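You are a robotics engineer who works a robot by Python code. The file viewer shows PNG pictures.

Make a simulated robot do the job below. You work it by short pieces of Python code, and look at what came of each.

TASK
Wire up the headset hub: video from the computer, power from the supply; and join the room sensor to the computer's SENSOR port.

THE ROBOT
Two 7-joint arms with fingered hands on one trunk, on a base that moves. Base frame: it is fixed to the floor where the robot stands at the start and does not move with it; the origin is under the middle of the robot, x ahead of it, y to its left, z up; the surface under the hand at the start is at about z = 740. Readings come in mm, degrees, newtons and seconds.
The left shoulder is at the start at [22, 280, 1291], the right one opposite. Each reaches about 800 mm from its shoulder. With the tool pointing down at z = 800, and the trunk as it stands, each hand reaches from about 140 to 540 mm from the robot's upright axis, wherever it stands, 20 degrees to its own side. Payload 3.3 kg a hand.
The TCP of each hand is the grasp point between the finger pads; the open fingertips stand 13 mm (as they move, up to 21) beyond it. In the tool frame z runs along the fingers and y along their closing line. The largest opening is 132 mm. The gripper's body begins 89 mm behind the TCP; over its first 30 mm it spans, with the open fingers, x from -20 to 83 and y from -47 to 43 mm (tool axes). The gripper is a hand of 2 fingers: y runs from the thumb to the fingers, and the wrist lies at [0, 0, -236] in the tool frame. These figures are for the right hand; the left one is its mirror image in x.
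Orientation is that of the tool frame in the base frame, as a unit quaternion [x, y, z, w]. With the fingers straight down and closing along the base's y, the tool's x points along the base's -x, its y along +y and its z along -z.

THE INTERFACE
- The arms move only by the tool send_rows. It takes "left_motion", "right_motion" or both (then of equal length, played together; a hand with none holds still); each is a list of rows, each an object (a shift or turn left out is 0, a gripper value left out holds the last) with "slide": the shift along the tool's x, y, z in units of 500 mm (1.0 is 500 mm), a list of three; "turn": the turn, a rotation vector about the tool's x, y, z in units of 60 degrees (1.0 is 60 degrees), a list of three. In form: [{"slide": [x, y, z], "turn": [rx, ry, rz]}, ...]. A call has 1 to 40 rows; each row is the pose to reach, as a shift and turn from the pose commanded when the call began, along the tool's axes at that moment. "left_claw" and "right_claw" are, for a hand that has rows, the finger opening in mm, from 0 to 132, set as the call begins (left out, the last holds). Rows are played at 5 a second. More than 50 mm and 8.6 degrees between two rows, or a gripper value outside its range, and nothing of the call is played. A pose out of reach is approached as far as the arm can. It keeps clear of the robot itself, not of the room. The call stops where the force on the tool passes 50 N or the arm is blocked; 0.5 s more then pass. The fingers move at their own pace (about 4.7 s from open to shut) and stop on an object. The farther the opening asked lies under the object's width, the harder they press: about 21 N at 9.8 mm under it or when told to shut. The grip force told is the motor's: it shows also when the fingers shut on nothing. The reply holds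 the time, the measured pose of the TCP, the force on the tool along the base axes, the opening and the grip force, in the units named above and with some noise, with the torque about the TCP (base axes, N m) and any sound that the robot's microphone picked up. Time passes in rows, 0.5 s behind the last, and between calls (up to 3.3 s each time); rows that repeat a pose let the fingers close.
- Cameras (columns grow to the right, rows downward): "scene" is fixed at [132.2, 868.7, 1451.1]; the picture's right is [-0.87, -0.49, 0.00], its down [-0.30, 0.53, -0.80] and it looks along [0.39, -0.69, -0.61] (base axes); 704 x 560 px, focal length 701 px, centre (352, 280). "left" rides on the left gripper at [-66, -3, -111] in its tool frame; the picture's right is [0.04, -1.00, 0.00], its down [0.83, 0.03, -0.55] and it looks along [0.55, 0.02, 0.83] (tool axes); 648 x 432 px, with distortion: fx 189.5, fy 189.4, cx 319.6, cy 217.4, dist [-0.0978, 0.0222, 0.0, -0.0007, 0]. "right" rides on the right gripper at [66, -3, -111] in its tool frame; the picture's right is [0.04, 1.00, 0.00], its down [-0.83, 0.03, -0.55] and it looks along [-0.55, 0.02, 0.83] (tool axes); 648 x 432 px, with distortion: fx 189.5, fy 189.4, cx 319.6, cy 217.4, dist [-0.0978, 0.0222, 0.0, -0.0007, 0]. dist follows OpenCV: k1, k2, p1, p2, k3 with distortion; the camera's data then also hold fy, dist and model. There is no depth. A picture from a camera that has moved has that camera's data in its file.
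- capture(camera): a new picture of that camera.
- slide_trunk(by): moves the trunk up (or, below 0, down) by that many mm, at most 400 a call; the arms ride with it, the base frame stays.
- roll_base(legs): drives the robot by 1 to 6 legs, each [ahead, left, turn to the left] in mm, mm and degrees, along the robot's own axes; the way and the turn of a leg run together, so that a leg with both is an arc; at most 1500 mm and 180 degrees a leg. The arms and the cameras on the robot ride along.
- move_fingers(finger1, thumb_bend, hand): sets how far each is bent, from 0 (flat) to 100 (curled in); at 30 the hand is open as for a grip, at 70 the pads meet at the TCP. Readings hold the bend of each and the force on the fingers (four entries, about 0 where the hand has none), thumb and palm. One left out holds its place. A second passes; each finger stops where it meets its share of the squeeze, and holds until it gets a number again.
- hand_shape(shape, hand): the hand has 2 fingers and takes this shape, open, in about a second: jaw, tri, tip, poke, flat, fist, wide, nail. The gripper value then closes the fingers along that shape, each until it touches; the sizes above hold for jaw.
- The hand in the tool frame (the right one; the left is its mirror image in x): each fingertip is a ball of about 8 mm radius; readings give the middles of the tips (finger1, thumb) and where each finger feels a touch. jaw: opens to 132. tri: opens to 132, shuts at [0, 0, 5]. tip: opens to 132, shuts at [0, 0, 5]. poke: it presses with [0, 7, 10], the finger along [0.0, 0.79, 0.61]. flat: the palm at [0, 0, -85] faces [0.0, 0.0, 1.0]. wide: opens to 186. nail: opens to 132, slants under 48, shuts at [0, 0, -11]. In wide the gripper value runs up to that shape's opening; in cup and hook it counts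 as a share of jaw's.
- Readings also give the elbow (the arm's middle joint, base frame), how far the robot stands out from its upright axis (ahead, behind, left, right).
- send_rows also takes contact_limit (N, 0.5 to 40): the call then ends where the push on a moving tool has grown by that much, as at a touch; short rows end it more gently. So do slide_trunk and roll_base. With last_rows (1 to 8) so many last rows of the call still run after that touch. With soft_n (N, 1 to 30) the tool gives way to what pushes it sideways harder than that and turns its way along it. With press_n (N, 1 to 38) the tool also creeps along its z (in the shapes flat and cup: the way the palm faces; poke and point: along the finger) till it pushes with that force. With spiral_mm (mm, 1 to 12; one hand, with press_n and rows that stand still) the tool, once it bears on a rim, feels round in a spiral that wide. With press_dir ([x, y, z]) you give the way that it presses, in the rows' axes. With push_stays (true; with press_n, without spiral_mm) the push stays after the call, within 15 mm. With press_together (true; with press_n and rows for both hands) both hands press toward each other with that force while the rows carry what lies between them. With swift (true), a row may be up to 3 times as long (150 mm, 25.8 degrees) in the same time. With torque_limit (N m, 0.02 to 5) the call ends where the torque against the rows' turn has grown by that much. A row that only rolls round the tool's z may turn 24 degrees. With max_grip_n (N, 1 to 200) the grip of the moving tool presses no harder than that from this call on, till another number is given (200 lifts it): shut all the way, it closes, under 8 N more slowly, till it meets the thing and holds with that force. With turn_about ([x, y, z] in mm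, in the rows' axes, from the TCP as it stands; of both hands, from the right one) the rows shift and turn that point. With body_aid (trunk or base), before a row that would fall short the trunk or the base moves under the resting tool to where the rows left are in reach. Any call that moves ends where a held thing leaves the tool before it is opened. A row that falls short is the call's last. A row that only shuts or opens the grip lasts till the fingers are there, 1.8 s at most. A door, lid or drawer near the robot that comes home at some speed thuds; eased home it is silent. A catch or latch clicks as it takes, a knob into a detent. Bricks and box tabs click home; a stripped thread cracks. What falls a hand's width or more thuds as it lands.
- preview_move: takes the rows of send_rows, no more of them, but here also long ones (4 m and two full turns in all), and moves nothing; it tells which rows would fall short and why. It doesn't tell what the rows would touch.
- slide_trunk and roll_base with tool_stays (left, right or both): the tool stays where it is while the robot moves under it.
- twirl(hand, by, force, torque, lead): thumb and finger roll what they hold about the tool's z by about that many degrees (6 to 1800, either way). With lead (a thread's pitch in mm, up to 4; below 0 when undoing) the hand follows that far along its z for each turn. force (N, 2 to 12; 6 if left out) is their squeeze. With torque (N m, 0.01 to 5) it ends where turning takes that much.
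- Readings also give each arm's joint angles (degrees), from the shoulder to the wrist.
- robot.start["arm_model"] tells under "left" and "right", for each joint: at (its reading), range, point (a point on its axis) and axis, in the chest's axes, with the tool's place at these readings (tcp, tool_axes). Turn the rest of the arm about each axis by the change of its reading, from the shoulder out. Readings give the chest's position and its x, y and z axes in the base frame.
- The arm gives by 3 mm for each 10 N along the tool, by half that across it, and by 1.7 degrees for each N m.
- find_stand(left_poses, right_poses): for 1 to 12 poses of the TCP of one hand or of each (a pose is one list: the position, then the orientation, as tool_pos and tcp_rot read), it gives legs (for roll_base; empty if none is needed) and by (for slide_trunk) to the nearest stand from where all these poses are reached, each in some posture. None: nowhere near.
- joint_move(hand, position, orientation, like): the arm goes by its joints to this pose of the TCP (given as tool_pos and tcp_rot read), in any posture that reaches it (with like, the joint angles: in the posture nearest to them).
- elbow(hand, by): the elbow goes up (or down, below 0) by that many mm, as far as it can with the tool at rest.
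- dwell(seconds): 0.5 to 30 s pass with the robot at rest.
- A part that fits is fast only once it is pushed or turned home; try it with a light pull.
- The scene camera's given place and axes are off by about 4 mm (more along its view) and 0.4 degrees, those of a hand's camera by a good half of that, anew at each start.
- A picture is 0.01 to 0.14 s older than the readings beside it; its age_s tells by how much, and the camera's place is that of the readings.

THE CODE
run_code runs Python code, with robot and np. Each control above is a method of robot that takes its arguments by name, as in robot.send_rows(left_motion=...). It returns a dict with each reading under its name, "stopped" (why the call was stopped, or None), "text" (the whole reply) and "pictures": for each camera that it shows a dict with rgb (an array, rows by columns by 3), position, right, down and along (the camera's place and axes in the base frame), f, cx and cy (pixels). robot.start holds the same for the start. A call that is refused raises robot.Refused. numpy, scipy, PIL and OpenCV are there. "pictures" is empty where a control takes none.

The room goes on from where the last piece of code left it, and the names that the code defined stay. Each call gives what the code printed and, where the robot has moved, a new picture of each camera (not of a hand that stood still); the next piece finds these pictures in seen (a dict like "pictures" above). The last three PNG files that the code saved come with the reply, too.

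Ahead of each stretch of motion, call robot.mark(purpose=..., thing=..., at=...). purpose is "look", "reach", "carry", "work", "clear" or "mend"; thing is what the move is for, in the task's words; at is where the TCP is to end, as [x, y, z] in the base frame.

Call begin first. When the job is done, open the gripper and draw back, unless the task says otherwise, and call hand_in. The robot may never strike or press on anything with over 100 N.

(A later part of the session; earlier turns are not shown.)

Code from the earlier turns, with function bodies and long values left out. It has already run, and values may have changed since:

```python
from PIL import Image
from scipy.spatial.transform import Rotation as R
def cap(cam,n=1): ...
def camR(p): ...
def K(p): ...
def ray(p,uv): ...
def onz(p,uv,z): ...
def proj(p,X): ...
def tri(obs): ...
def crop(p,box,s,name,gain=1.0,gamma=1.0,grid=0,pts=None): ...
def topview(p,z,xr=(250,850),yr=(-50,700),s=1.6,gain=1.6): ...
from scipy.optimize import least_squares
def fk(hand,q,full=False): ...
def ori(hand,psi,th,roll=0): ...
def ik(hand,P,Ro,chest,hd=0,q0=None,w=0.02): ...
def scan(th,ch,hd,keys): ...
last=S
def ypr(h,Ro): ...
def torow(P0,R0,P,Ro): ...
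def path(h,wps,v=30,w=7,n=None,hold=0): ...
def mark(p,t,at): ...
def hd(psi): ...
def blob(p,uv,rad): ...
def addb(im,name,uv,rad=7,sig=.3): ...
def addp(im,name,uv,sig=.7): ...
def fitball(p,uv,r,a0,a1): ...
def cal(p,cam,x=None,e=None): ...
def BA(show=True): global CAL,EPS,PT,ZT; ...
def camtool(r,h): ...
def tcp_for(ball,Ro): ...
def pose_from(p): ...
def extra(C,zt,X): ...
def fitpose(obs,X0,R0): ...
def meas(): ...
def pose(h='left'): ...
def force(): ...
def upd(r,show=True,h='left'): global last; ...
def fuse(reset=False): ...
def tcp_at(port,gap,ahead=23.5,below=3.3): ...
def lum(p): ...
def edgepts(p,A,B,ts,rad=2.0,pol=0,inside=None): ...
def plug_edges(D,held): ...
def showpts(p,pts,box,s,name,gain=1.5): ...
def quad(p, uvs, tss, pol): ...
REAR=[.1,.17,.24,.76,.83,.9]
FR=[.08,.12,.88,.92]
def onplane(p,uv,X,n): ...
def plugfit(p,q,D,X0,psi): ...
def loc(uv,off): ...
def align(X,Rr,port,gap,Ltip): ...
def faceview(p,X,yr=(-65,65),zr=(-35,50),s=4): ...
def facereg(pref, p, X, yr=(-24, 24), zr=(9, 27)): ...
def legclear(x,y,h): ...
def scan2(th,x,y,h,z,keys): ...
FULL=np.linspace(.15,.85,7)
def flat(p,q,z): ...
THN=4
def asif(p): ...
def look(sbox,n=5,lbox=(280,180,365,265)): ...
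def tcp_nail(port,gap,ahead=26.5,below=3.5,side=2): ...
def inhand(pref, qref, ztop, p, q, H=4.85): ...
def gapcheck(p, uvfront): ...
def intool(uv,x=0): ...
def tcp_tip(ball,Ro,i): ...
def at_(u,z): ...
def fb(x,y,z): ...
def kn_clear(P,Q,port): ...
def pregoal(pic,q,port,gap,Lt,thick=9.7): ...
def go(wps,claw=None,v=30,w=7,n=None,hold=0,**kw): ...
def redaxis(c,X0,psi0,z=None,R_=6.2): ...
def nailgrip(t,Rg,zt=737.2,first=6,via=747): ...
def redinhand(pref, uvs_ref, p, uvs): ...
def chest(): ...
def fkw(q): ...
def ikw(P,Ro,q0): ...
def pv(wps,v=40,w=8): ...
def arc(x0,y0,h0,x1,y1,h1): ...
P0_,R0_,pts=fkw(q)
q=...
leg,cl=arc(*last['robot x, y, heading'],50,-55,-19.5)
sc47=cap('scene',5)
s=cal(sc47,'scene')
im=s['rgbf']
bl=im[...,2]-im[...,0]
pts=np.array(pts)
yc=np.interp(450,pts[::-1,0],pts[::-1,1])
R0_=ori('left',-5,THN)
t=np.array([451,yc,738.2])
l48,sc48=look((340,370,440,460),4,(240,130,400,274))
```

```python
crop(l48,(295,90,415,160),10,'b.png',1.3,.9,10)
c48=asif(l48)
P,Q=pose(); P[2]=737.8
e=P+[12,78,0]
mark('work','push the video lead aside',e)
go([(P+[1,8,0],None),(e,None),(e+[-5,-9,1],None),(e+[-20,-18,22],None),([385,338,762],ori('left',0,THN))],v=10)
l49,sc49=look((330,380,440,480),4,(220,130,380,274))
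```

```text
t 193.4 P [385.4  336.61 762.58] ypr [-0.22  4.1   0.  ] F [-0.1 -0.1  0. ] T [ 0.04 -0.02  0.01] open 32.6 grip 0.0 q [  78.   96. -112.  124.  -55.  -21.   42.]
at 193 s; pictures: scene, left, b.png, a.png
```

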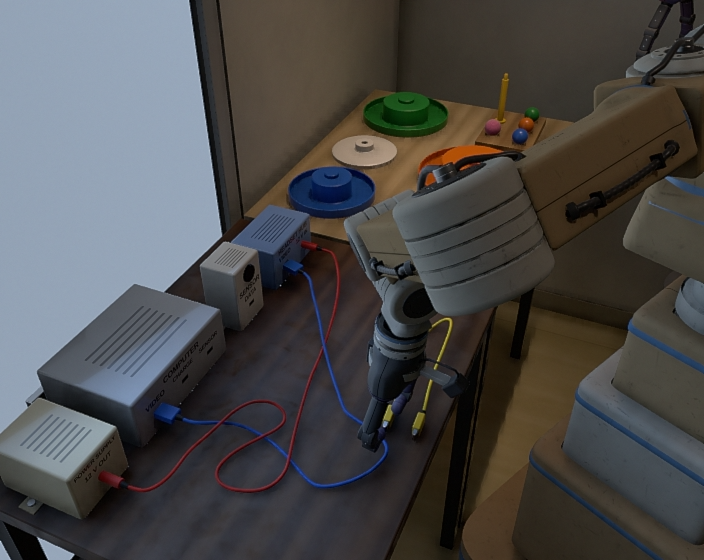

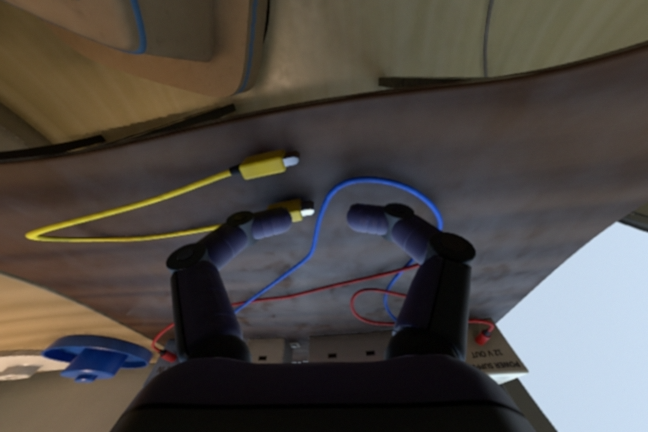

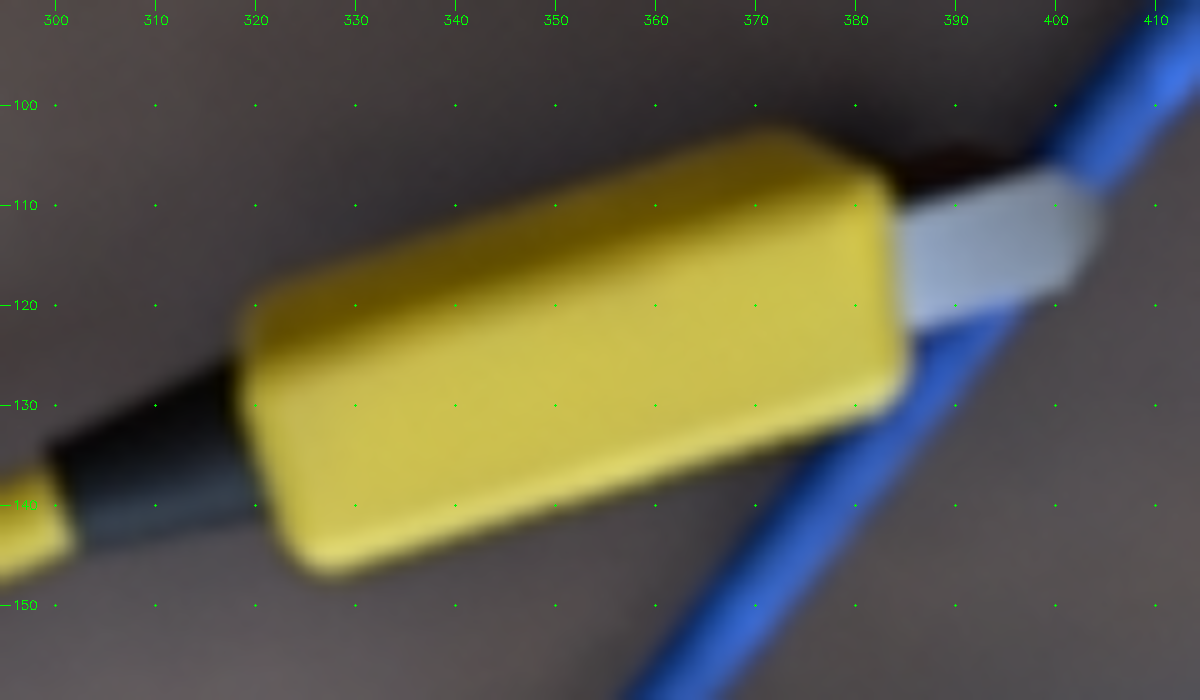

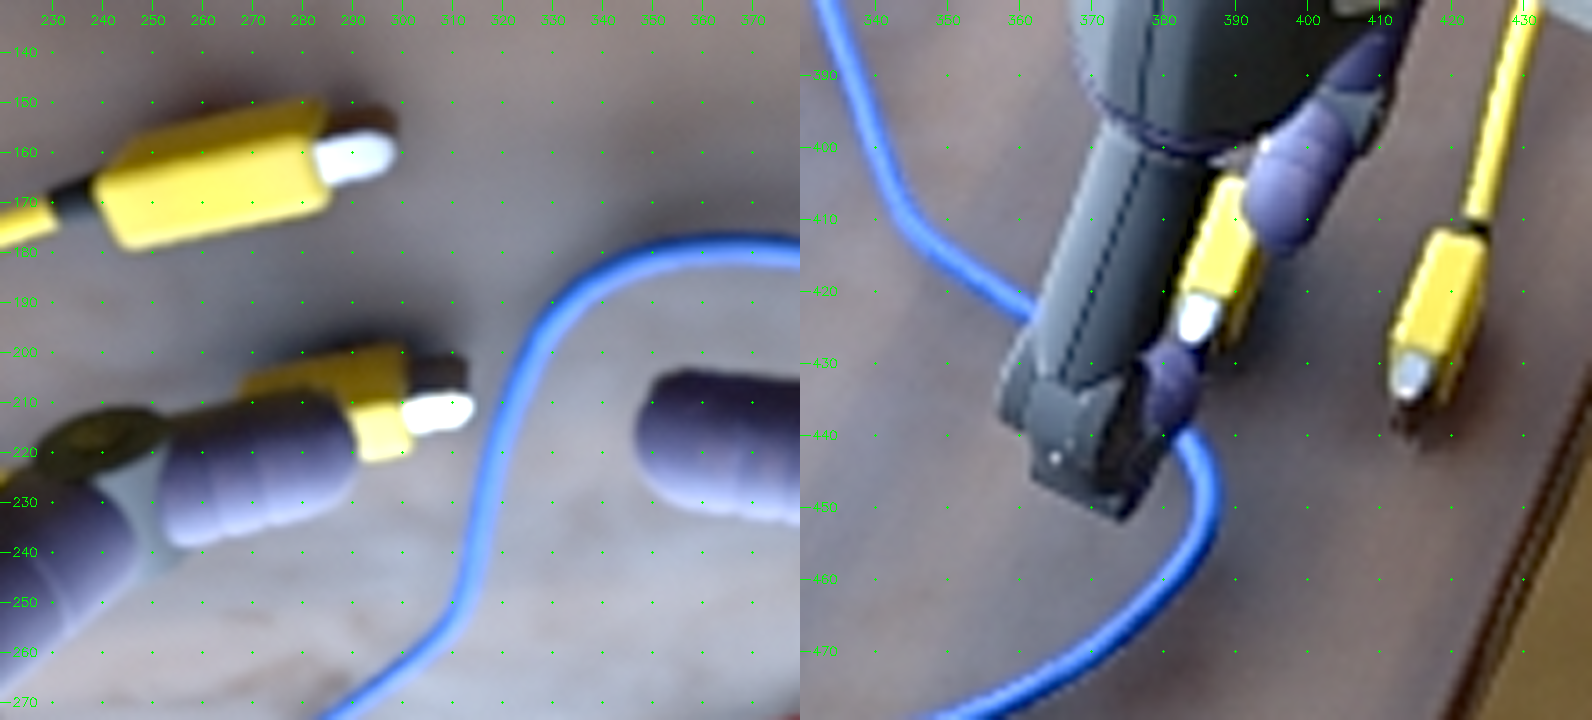

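```python
for h in (16,17,18):
    cs=np.array([onz(c48,u,ZT+h) for u in [(318.3,127.3),(324.5,148.5),(386.5,130.3),(383.5,107.3)]])
    print(h,[round(float(np.linalg.norm(cs[i]-cs[i-1])),1) for i in range(4)],cs.mean(0))
c49=asif(l49)
print(tri([(c48,(385.3,130)),(c49,(302,221))]),tri([(c48,(404.5,111.5)),(c49,(314.2,211.3))]))
cs2=np.array([onz(c49,u,ZT+17) for u in [(238,165.5),(244.5,180),(285.5,171.5),(283,156.5)]]);print(cs2,[round(float(np.linalg.norm(cs2[i]-cs2[i-1])),1) for i in range(4)])
print('blue',[onz(c49,u,ZT+2.3).round(0) for u in [(322,210),(316,230),(311,252),(298,265),(284,273),(260,294)]])
```

```text
16 [27.2, 9.3, 27.4, 9.3] [398.21 311.07 757.52]
17 [26.9, 9.2, 27.1, 9.2] [397.98 310.92 758.52]
18 [26.5, 9.1, 26.7, 9.1] [397.75 310.78 759.52]
(array([400.37, 324.97, 756.45]), [array([-0.4, -0.4]), array([0.2, 0.2])]) (array([394.49, 334.18, 752.76]), [array([-0.2, -0.1]), array([0.1, 0.1])])
[[354.19 290.85 758.52]
 [363.93 292.21 758.52]
 [359.77 318.9  758.52]
 [350.41 318.8  758.52]] [28.2, 9.8, 27.0, 9.4]
blue [array([400., 340., 744.]), array([421., 334., 744.]), array([448., 328., 744.]), array([467., 313., 744.]), array([480., 297., 744.]), array([522., 260., 744.])]
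at 193 s; pictures: none, as the robot has not moved
```

```python
f,l=hd(99); Rt_=ori('left',0,THN); C=np.array([398.2,311,0])+1.5*f
def bt(u,z): 
    b=C+u*l; b[2]=z; return tcp_tip(b,Rt_,0)
mark('work','sensor lead plug: lay it flat',bt(-13,756.7))
go([(bt(18,766),Rt_),(bt(18,755),None),(bt(13,755),None),(bt(4,758),None),(bt(-5,758.8),None),(bt(-13,756.7),None)],v=4,hold=2)
print(last['left_finger forces'])
l50,sc50=look((345,380,425,460),4,(230,160,350,270))
```

```text
t 197.0 P [412.63 338.75 745.66] ypr [-0.22  4.08  0.02] F [0.14 0.42 0.25] T [0.04 0.   0.02] open 32.6 grip 0.0 q [  76.   91. -112.  117.  -52.  -19.   40.]
[0.1, 0.1, 0.0, 0.0, 0.0, 0.0]
at 197 s; pictures: scene, left, a.png
```

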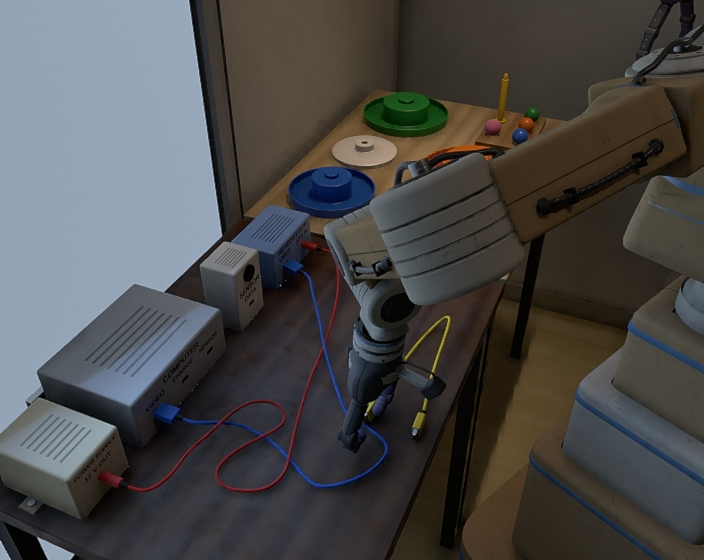

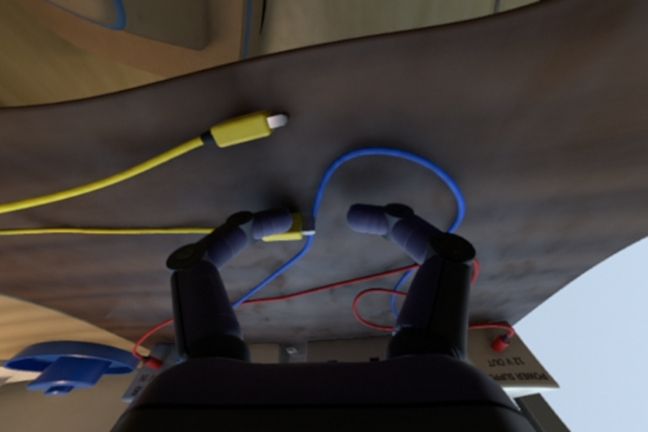

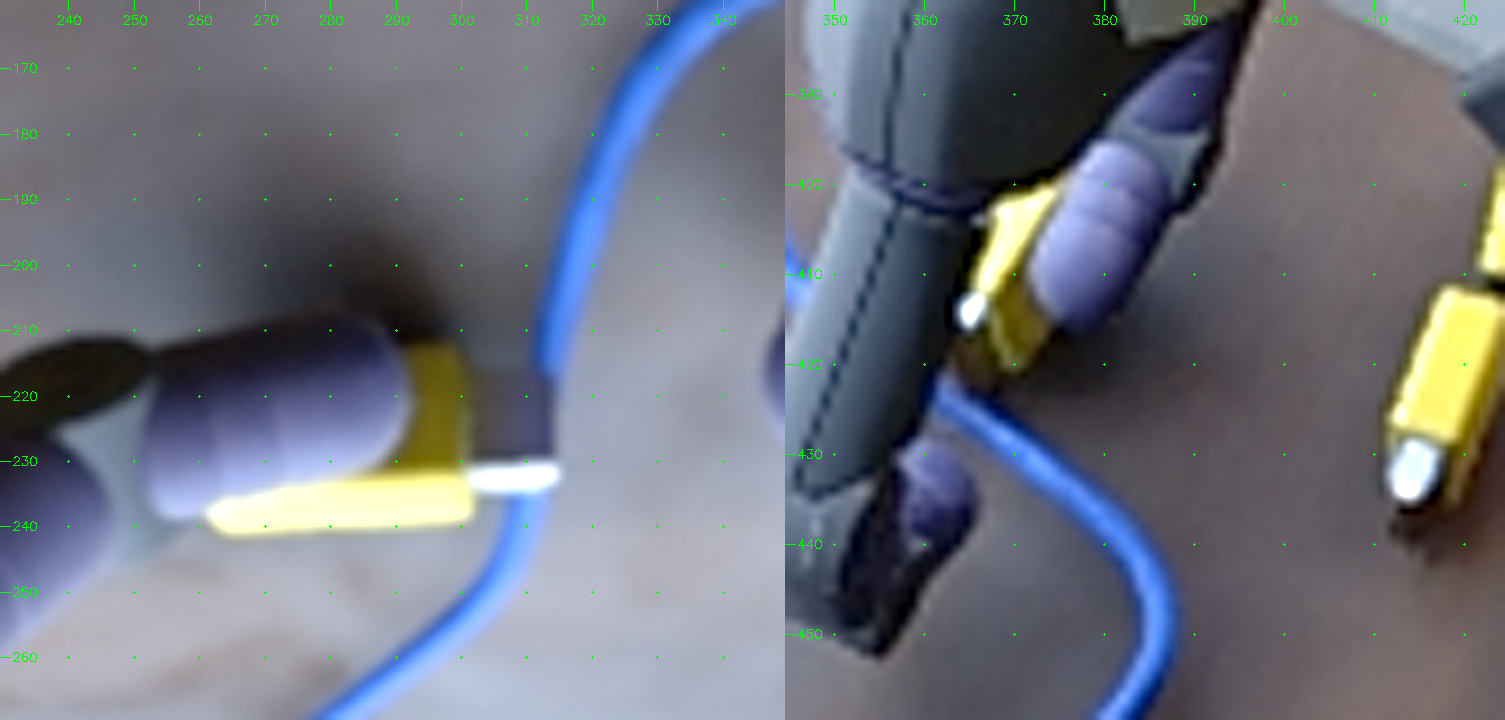

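```python
P,Q=pose()
mark('work','sensor lead plug: lay it flat',P+[18,-1,-1])
go([(P+[2.5,0,-1.8],None),(P+[11,-.5,-1.6],None),(P+[18,-1,-.6],None)],v=2.5,hold=2)
print(last['left_finger forces'])
l51,sc51=look((345,380,425,460),4,(230,160,350,270))
```

```text
t 199.5 P [430.03 338.02 745.3 ] ypr [-0.2   4.11 -0.03] F [ 0.09  0.62 -0.16] T [-0.02 -0.02  0.01] open 32.6 grip 0.1 q [  77.   88. -111.  113.  -53.  -17.   40.]
[0.1, 0.0, 0.0, 0.0, 0.0, 0.1]
at 200 s; pictures: scene, left, a.png
```

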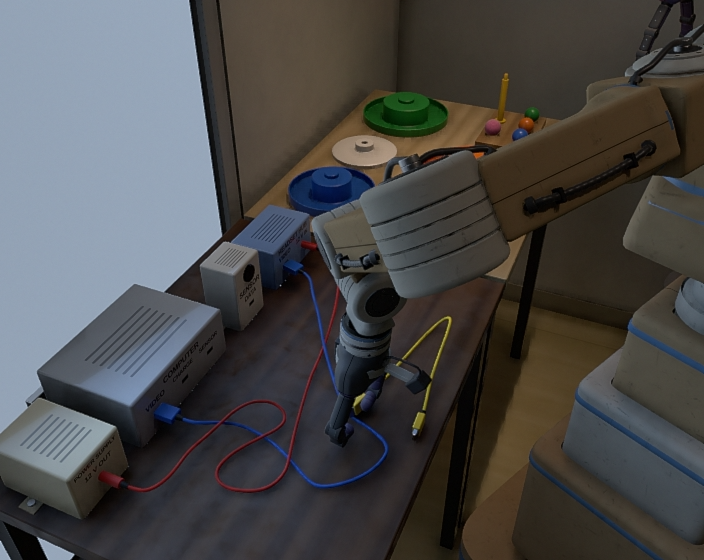

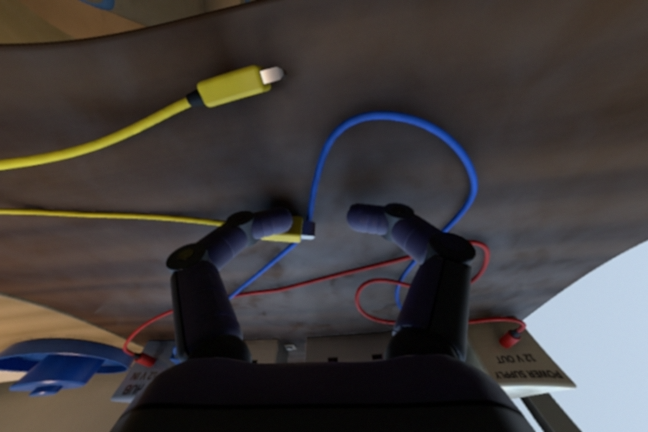

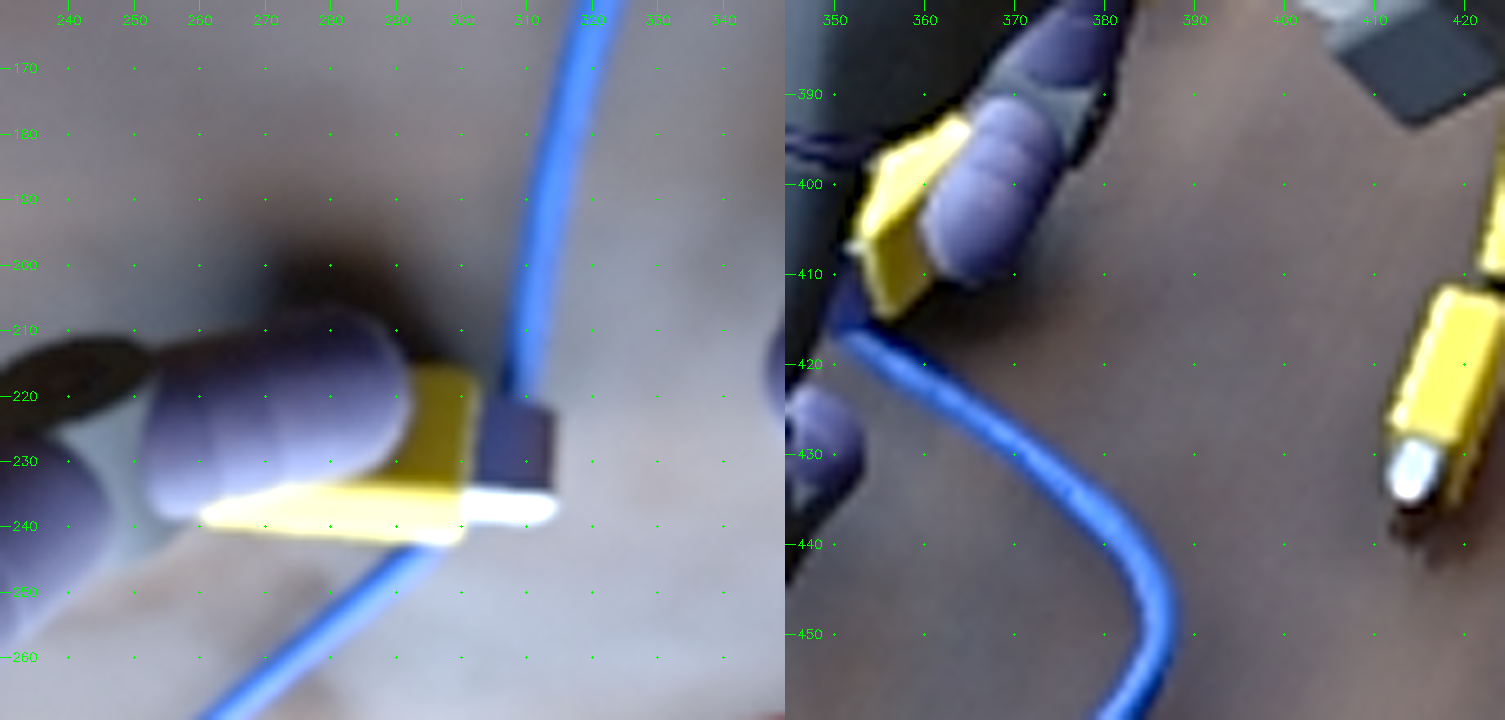

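```python
print(intool((200,217),-9),intool((214,209),0))
P,Q=pose(); Rg=ori('left',85,THN)
t=np.array([462-74,313+6,785.])
mark('mend','sensor lead plug: roll it flat with the pad',t)
go([(P+[-6,0,2],None),(P+[-10,0,24],ori('left',6,THN))],v=8)
go([(t,Rg)],claw=132,n=17)
print(last['left_fingertips'])
l52,sc52=look((320,360,420,460),4,(170,140,310,260))
```

```text
[ -9.    68.05 -19.6 ] [ 0.   74.27  4.71]
t 201.3 P [419.79 338.98 769.2 ] ypr [ 6.19  4.03 -0.05] F [0.6 1.1 0.3] T [-0.01 -0.01 -0.01] open 32.6 grip 0.1 q [  79.   92. -108.  119.  -59.  -17.   48.]
t 204.9 P [389.34 318.25 784.6 ] ypr [84.94  3.88  0.09] F [ 0.2 -0.5 -0.4] T [-0.04  0.04 -0.01] open 131.5 grip 0.0 q [  76.   88. -102.  127.  -71.  -19.  141.]
[[-0.7, 74.2, 5.6], [0.2, -74.9, 5.2]]
at 205 s; pictures: scene, left, a.png
```

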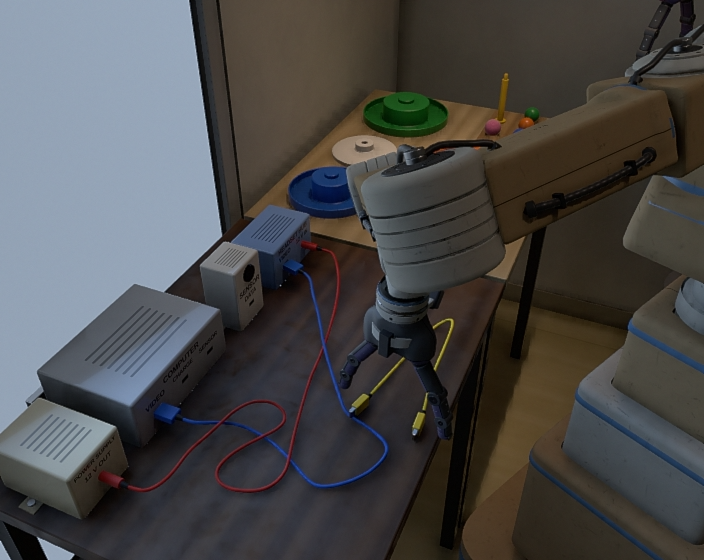

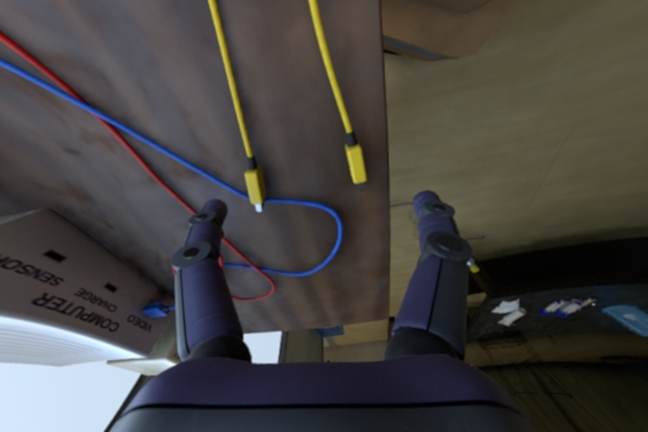

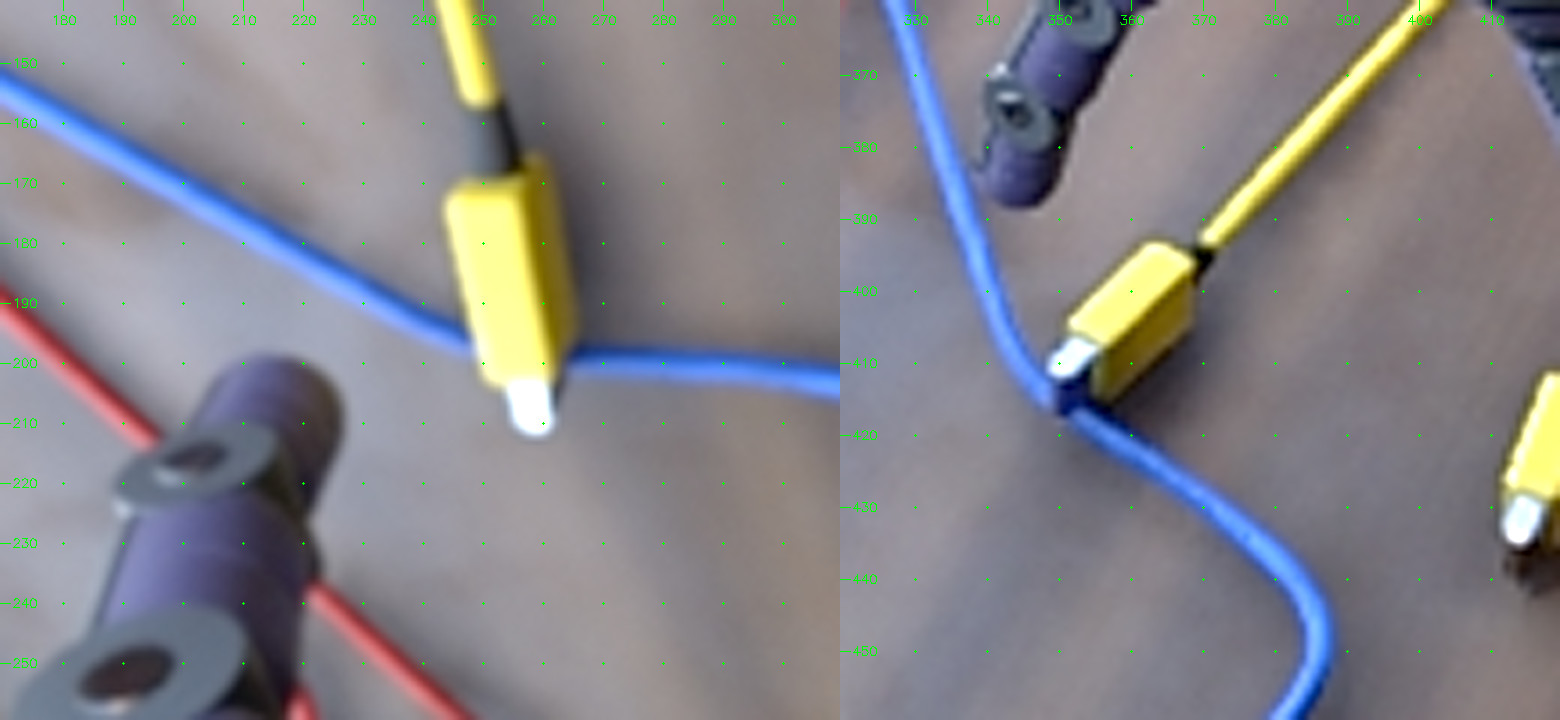

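```python
c=asif(l52);s=cal(sc52,'scene');W,H,Lh=4.7,8,27.5
obs=[(c,(0,-W,H),(243.3,171)),(c,(0,W,H),(255.7,169.3)),(c,(Lh,W,H),(261.7,202.3)),(c,(Lh,-W,H),(250,204)),(c,(0,W,-H),(260,164.7)),(c,(Lh,W,-H),(266,196)),
(s,(0,-W,H),(363,392.7)),(s,(0,W,H),(368.7,395)),(s,(Lh,-W,H),(350.7,404.5)),(s,(Lh,W,H),(356.3,407)),(s,(Lh,W,-H),(356.3,415.7)),(s,(0,W,-H),(369,403.3))]
X,Rr,e=fitpose(obs,[440,300,750],R.from_euler('z',85,degrees=True));print(X,Rr.as_euler('ZYX',degrees=True),e)
print(X+Rr.apply([13,-W,H]),pose()[0]+pose()[1].apply([0,74.2,5.3]))
```

```text
[437.94 298.32 748.75] [83.76 -5.84 -0.97] [-0.72  0.1  -0.81  1.26 -0.45  0.96 -0.02 -0.36  0.23 -0.25 -0.41 -1.06  0.63  0.12  0.71  0.94  0.97 -0.63  1.22  0.1   0.31  0.32 -0.59  1.48]
[443.79 309.86 758.11] [462.32 312.68 779.6 ]
at 205 s; pictures: none, as the robot has not moved
```

```python
f,l=hd(84); C=np.array([443.6,309,0]); ZK=739.8
def bt(u,h): 
    b=C+u*l; b[2]=ZK+h; return tcp_tip(b,Rg,0)
mark('work','sensor lead plug: lay it flat',bt(22,16.7))
go([(bt(-11,30),Rg),(bt(-10,22.3),None),(bt(-6,22.4),None),(bt(6,25.8),None)],v=3)
print(last['left_finger forces'])
l53,sc53=look((335,370,395,430),4,(185,170,265,250))
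```

```text
t 208.5 P [364.94 315.75 771.63] ypr [85.24  3.82  0.14] F [-0.4 -0.4 -0.3] T [-0.01  0.03  0.  ] open 131.5 grip 0.0 q [  72.   89. -104.  131.  -67.  -24.  143.]
[0.0, 0.0, 0.1, 0.0, 0.0, 0.0]
at 209 s; pictures: scene, left, a.png
```

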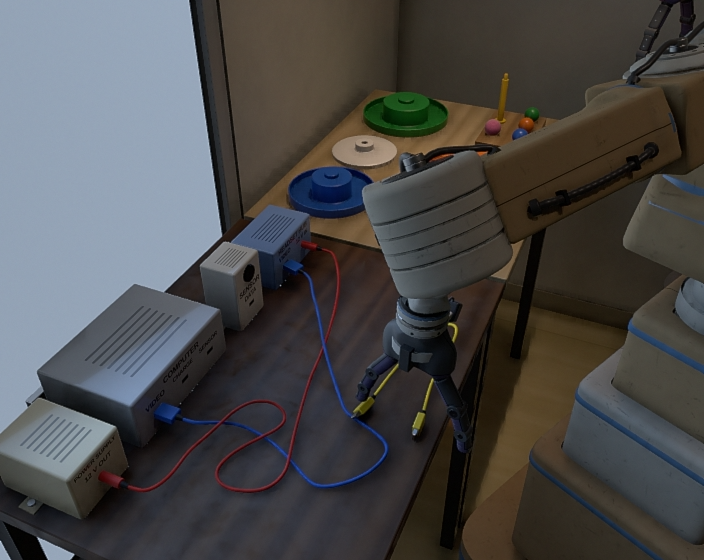

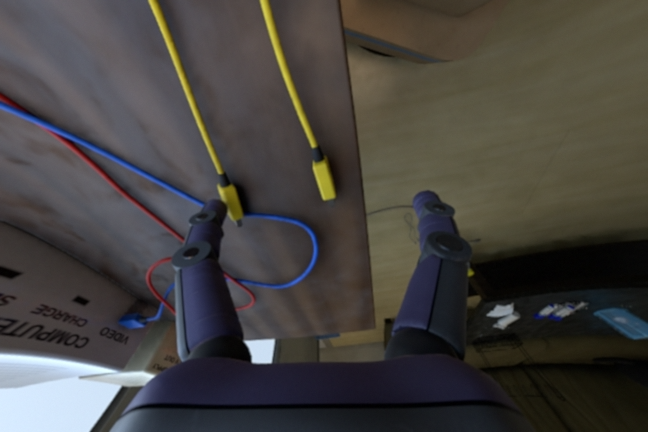

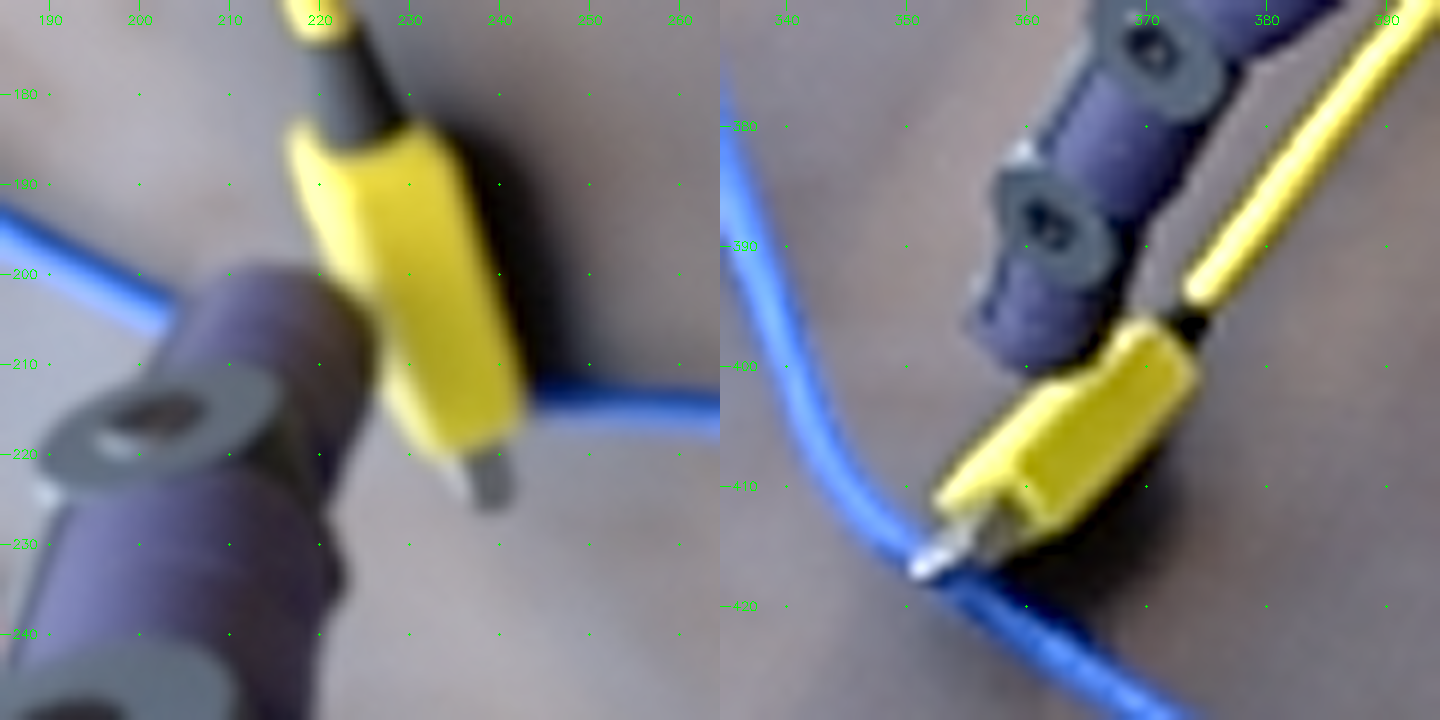

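```python
go([(bt(9.5,23.3),None),(bt(14.5,20.3),None),(bt(18,16.7),None)],v=2.5,hold=2)
print(last['left_finger forces'])
l54,sc54=look((335,370,435,450),4,(185,150,345,270))
```

```text
t 210.9 P [350.57 317.58 762.72] ypr [85.2   3.82  0.05] F [ 0.07 -0.28  0.59] T [ 0.   -0.03 -0.05] open 131.5 grip 0.0 q [  70.   90. -106.  132.  -63.  -26.  142.]
[0.6, 0.0, 0.0, 0.0, 0.0, 0.0]
at 211 s; pictures: scene, left, a.png
```

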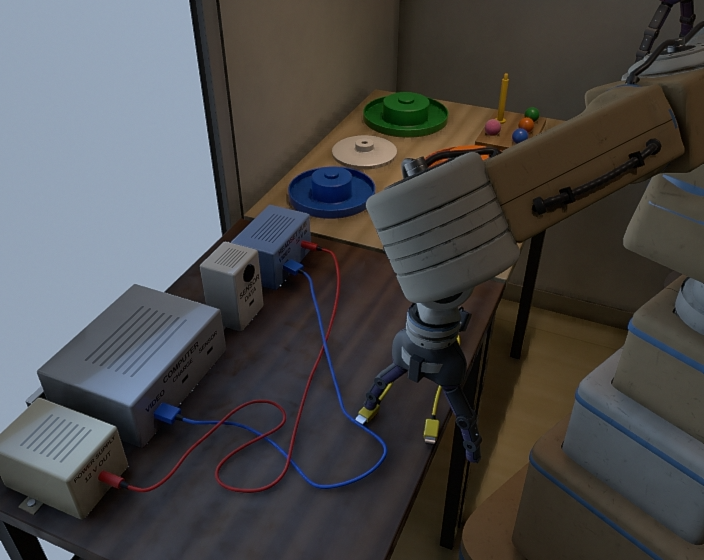

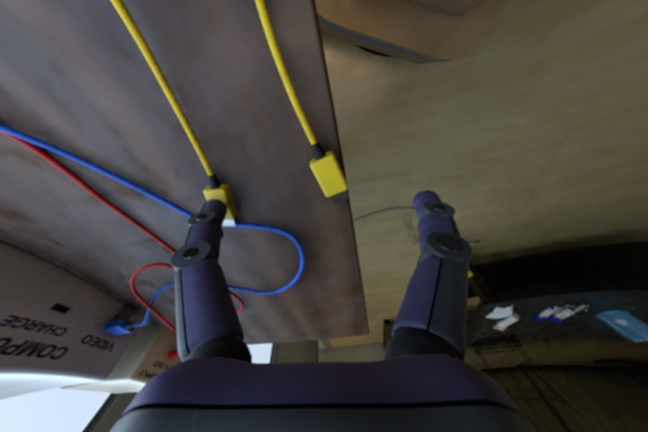

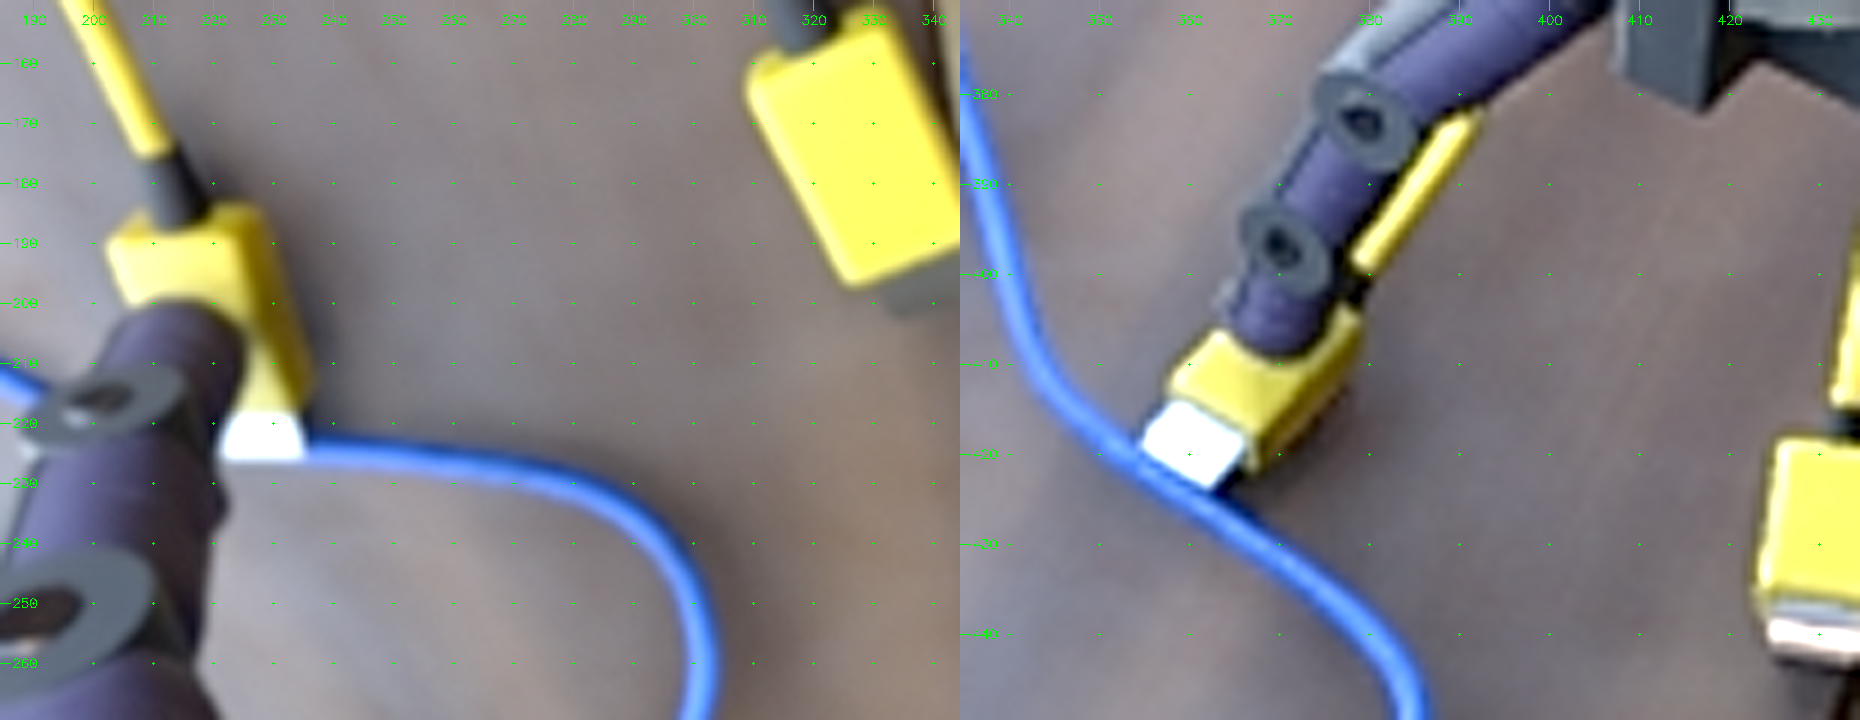

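```python
c=asif(l54); TY=9.4
q,_=quad(l54,[(308.7,163.5),(330,154.5),(346.5,189.5),(326,198)],[REAR,FULL,FR,FULL],-1)
rear,psi=flat(c,q,ZT+TY); print('edge',onz(c,(335,120),ZT),onz(c,(356,235),ZT))
f,l=hd(psi); Rg2=ori('left',psi,THN); t=rear+9*f; t[2]=768
P,Q=pose()
wps=[(P+[0,0,10],None),(t+[0,0,6],Rg2),(t,Rg2)]
print(pv(wps+[(t-[0,0,34],Rg2),(t+[10,0,30],Rg2)],5,3))
```

```text
rear [346.54 288.06 750.92] psi 108.2 L 27.1 W 16.0 16.2
edge [334.65 268.28 741.52] [323.42 364.73 741.52]
(43, 'left hand would fall short: row 21, 22 (row 21: joint 5, 7 at its end (1 is at the shoulder); short by 16.0 mm and 0.0 degrees; the last pose is in reach with the trunk moved by -50.0 mm; with body_aid the robot looks for a place ')
at 211 s; pictures: scene
```

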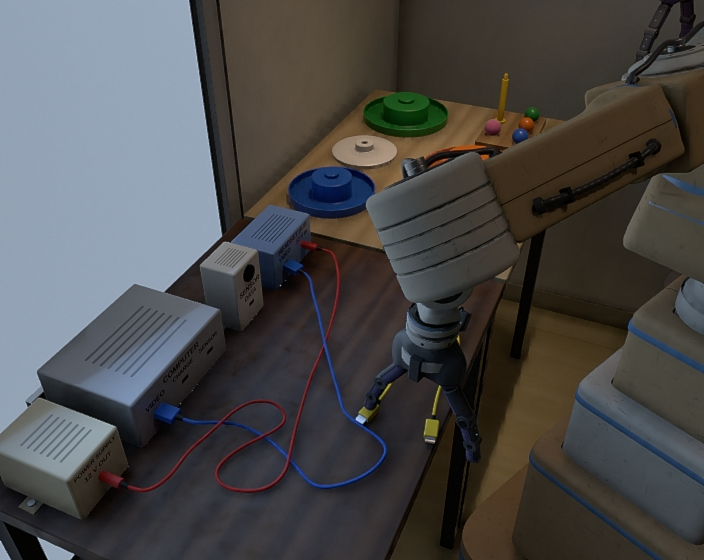

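```python
Rg2=ori('left',105,THN); t=rear+9*f-1.5*l; t[2]=757
mark('reach','sensor lead plug',[t[0],t[1],737])
go([(P+[0,0,8],None),(t+[2,8,15],ori('left',97,THN)),(t+[0,0,8],ori('left',103,THN))],claw=23,n=18)
go([(t-[0,0,6],Rg2)],v=4)
print(last['left_fingertips'])
l55,sc55=look((345,370,465,470),4,(270,160,370,260))
```

```text
t 214.7 P [345.87 296.9  764.91] ypr [102.88   4.11   0.17] F [0.2 0.2 0.1] T [ 0.01 -0.01  0.02] open 22.6 grip 0.0 q [  69.   85. -104.  134.  -68.  -26.  167.]
t 216.0 P [346.09 295.92 751.27] ypr [104.69   4.1   -0.07] F [0.4 0.  0. ] T [0.   0.02 0.02] open 22.6 grip 0.1 q [  67.   84. -105.  132.  -64.  -28.  167.]
[[-0.3, 19.2, -10.9], [0.7, -20.7, -11.0]]
at 216 s; pictures: scene, left, a.png
```

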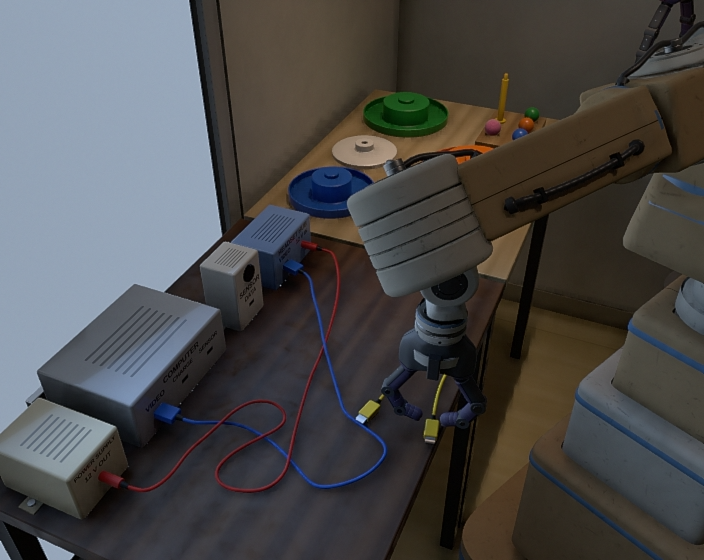

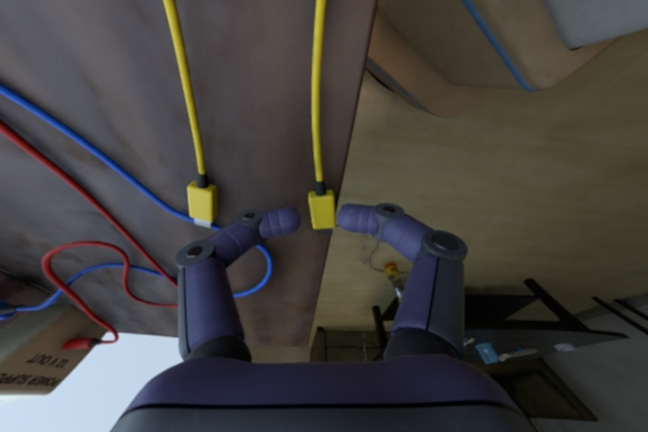

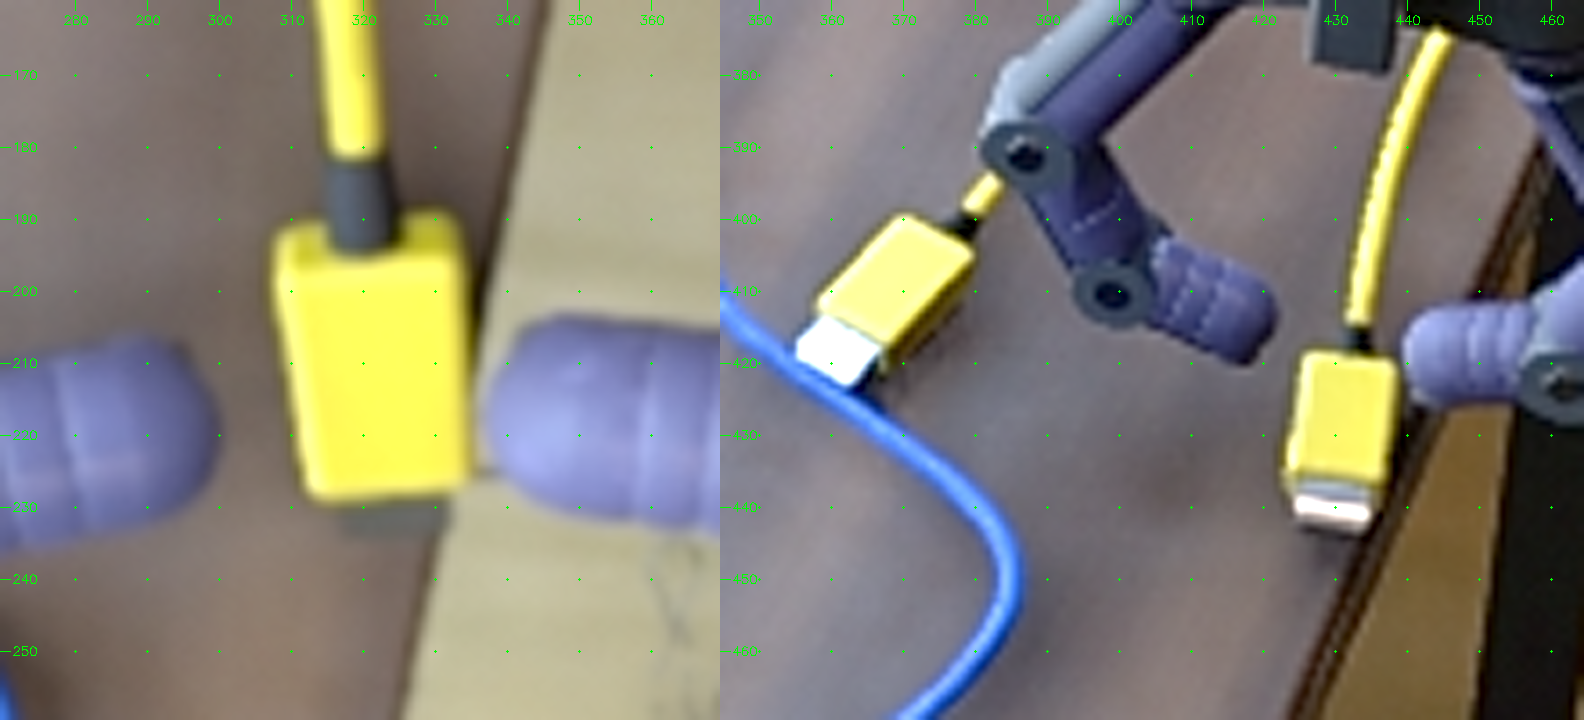

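```python
c=asif(l55)
q55=np.array([(307.6,196),(334.3,193.6),(335,227.3),(312,229.8)]); rear,psi=flat(c,q55,ZT+TY)
f,l=hd(psi); Rg2=ori('left',106.5,THN)
e1,e2=onz(c,(343,170),ZT),onz(c,(327,250),ZT); g=rear+9.5*f; print('edge at',[( (e-g)@f,(e-g)@l) for e in (e1,e2)],'hand',(pose()[0]-g)@l)
t=g+.8*f-2.3*l
nailgrip(t,Rg2,zt=737.6,via=746)
l56,sc56=look((395,390,465,460),6)
```

```text
rear [345.77 286.4  750.92] psi 106.5 L 28.3 W 17.0 16.8
edge at [(np.float64(-21.153112287311554), np.float64(14.942413979783348)), (np.float64(51.99524757126681), np.float64(1.4379996059259825))] hand -2.5671351136726126
t 217.2 P [345.34 296.1  737.52] ypr [106.62   4.22   0.21] F [0.6 0.  0.3] T [ 0.   -0.01  0.  ] open 22.6 grip 0.1 q [  65.   82. -106.  129.  -61.  -29.  167.]
t 220.2 P [344.92 295.33 736.81] ypr [106.65   4.04   0.15] F [0.26 0.38 4.44] T [-0.04 -0.02 -0.01] open 13.6 grip 6.1 q [  64.   82. -106.  128.  -60.  -29.  166.]
[[-0.5, 12.5, -11.1], [0.4, -16.0, -11.9]] [[-1.2, 8.9, -9.0], [-1.1, -10.9, -9.8]] [7.6, 0.0, 0.0, 0.0, 6.4, 0.0]
at 220 s; pictures: scene, left, a.png
```

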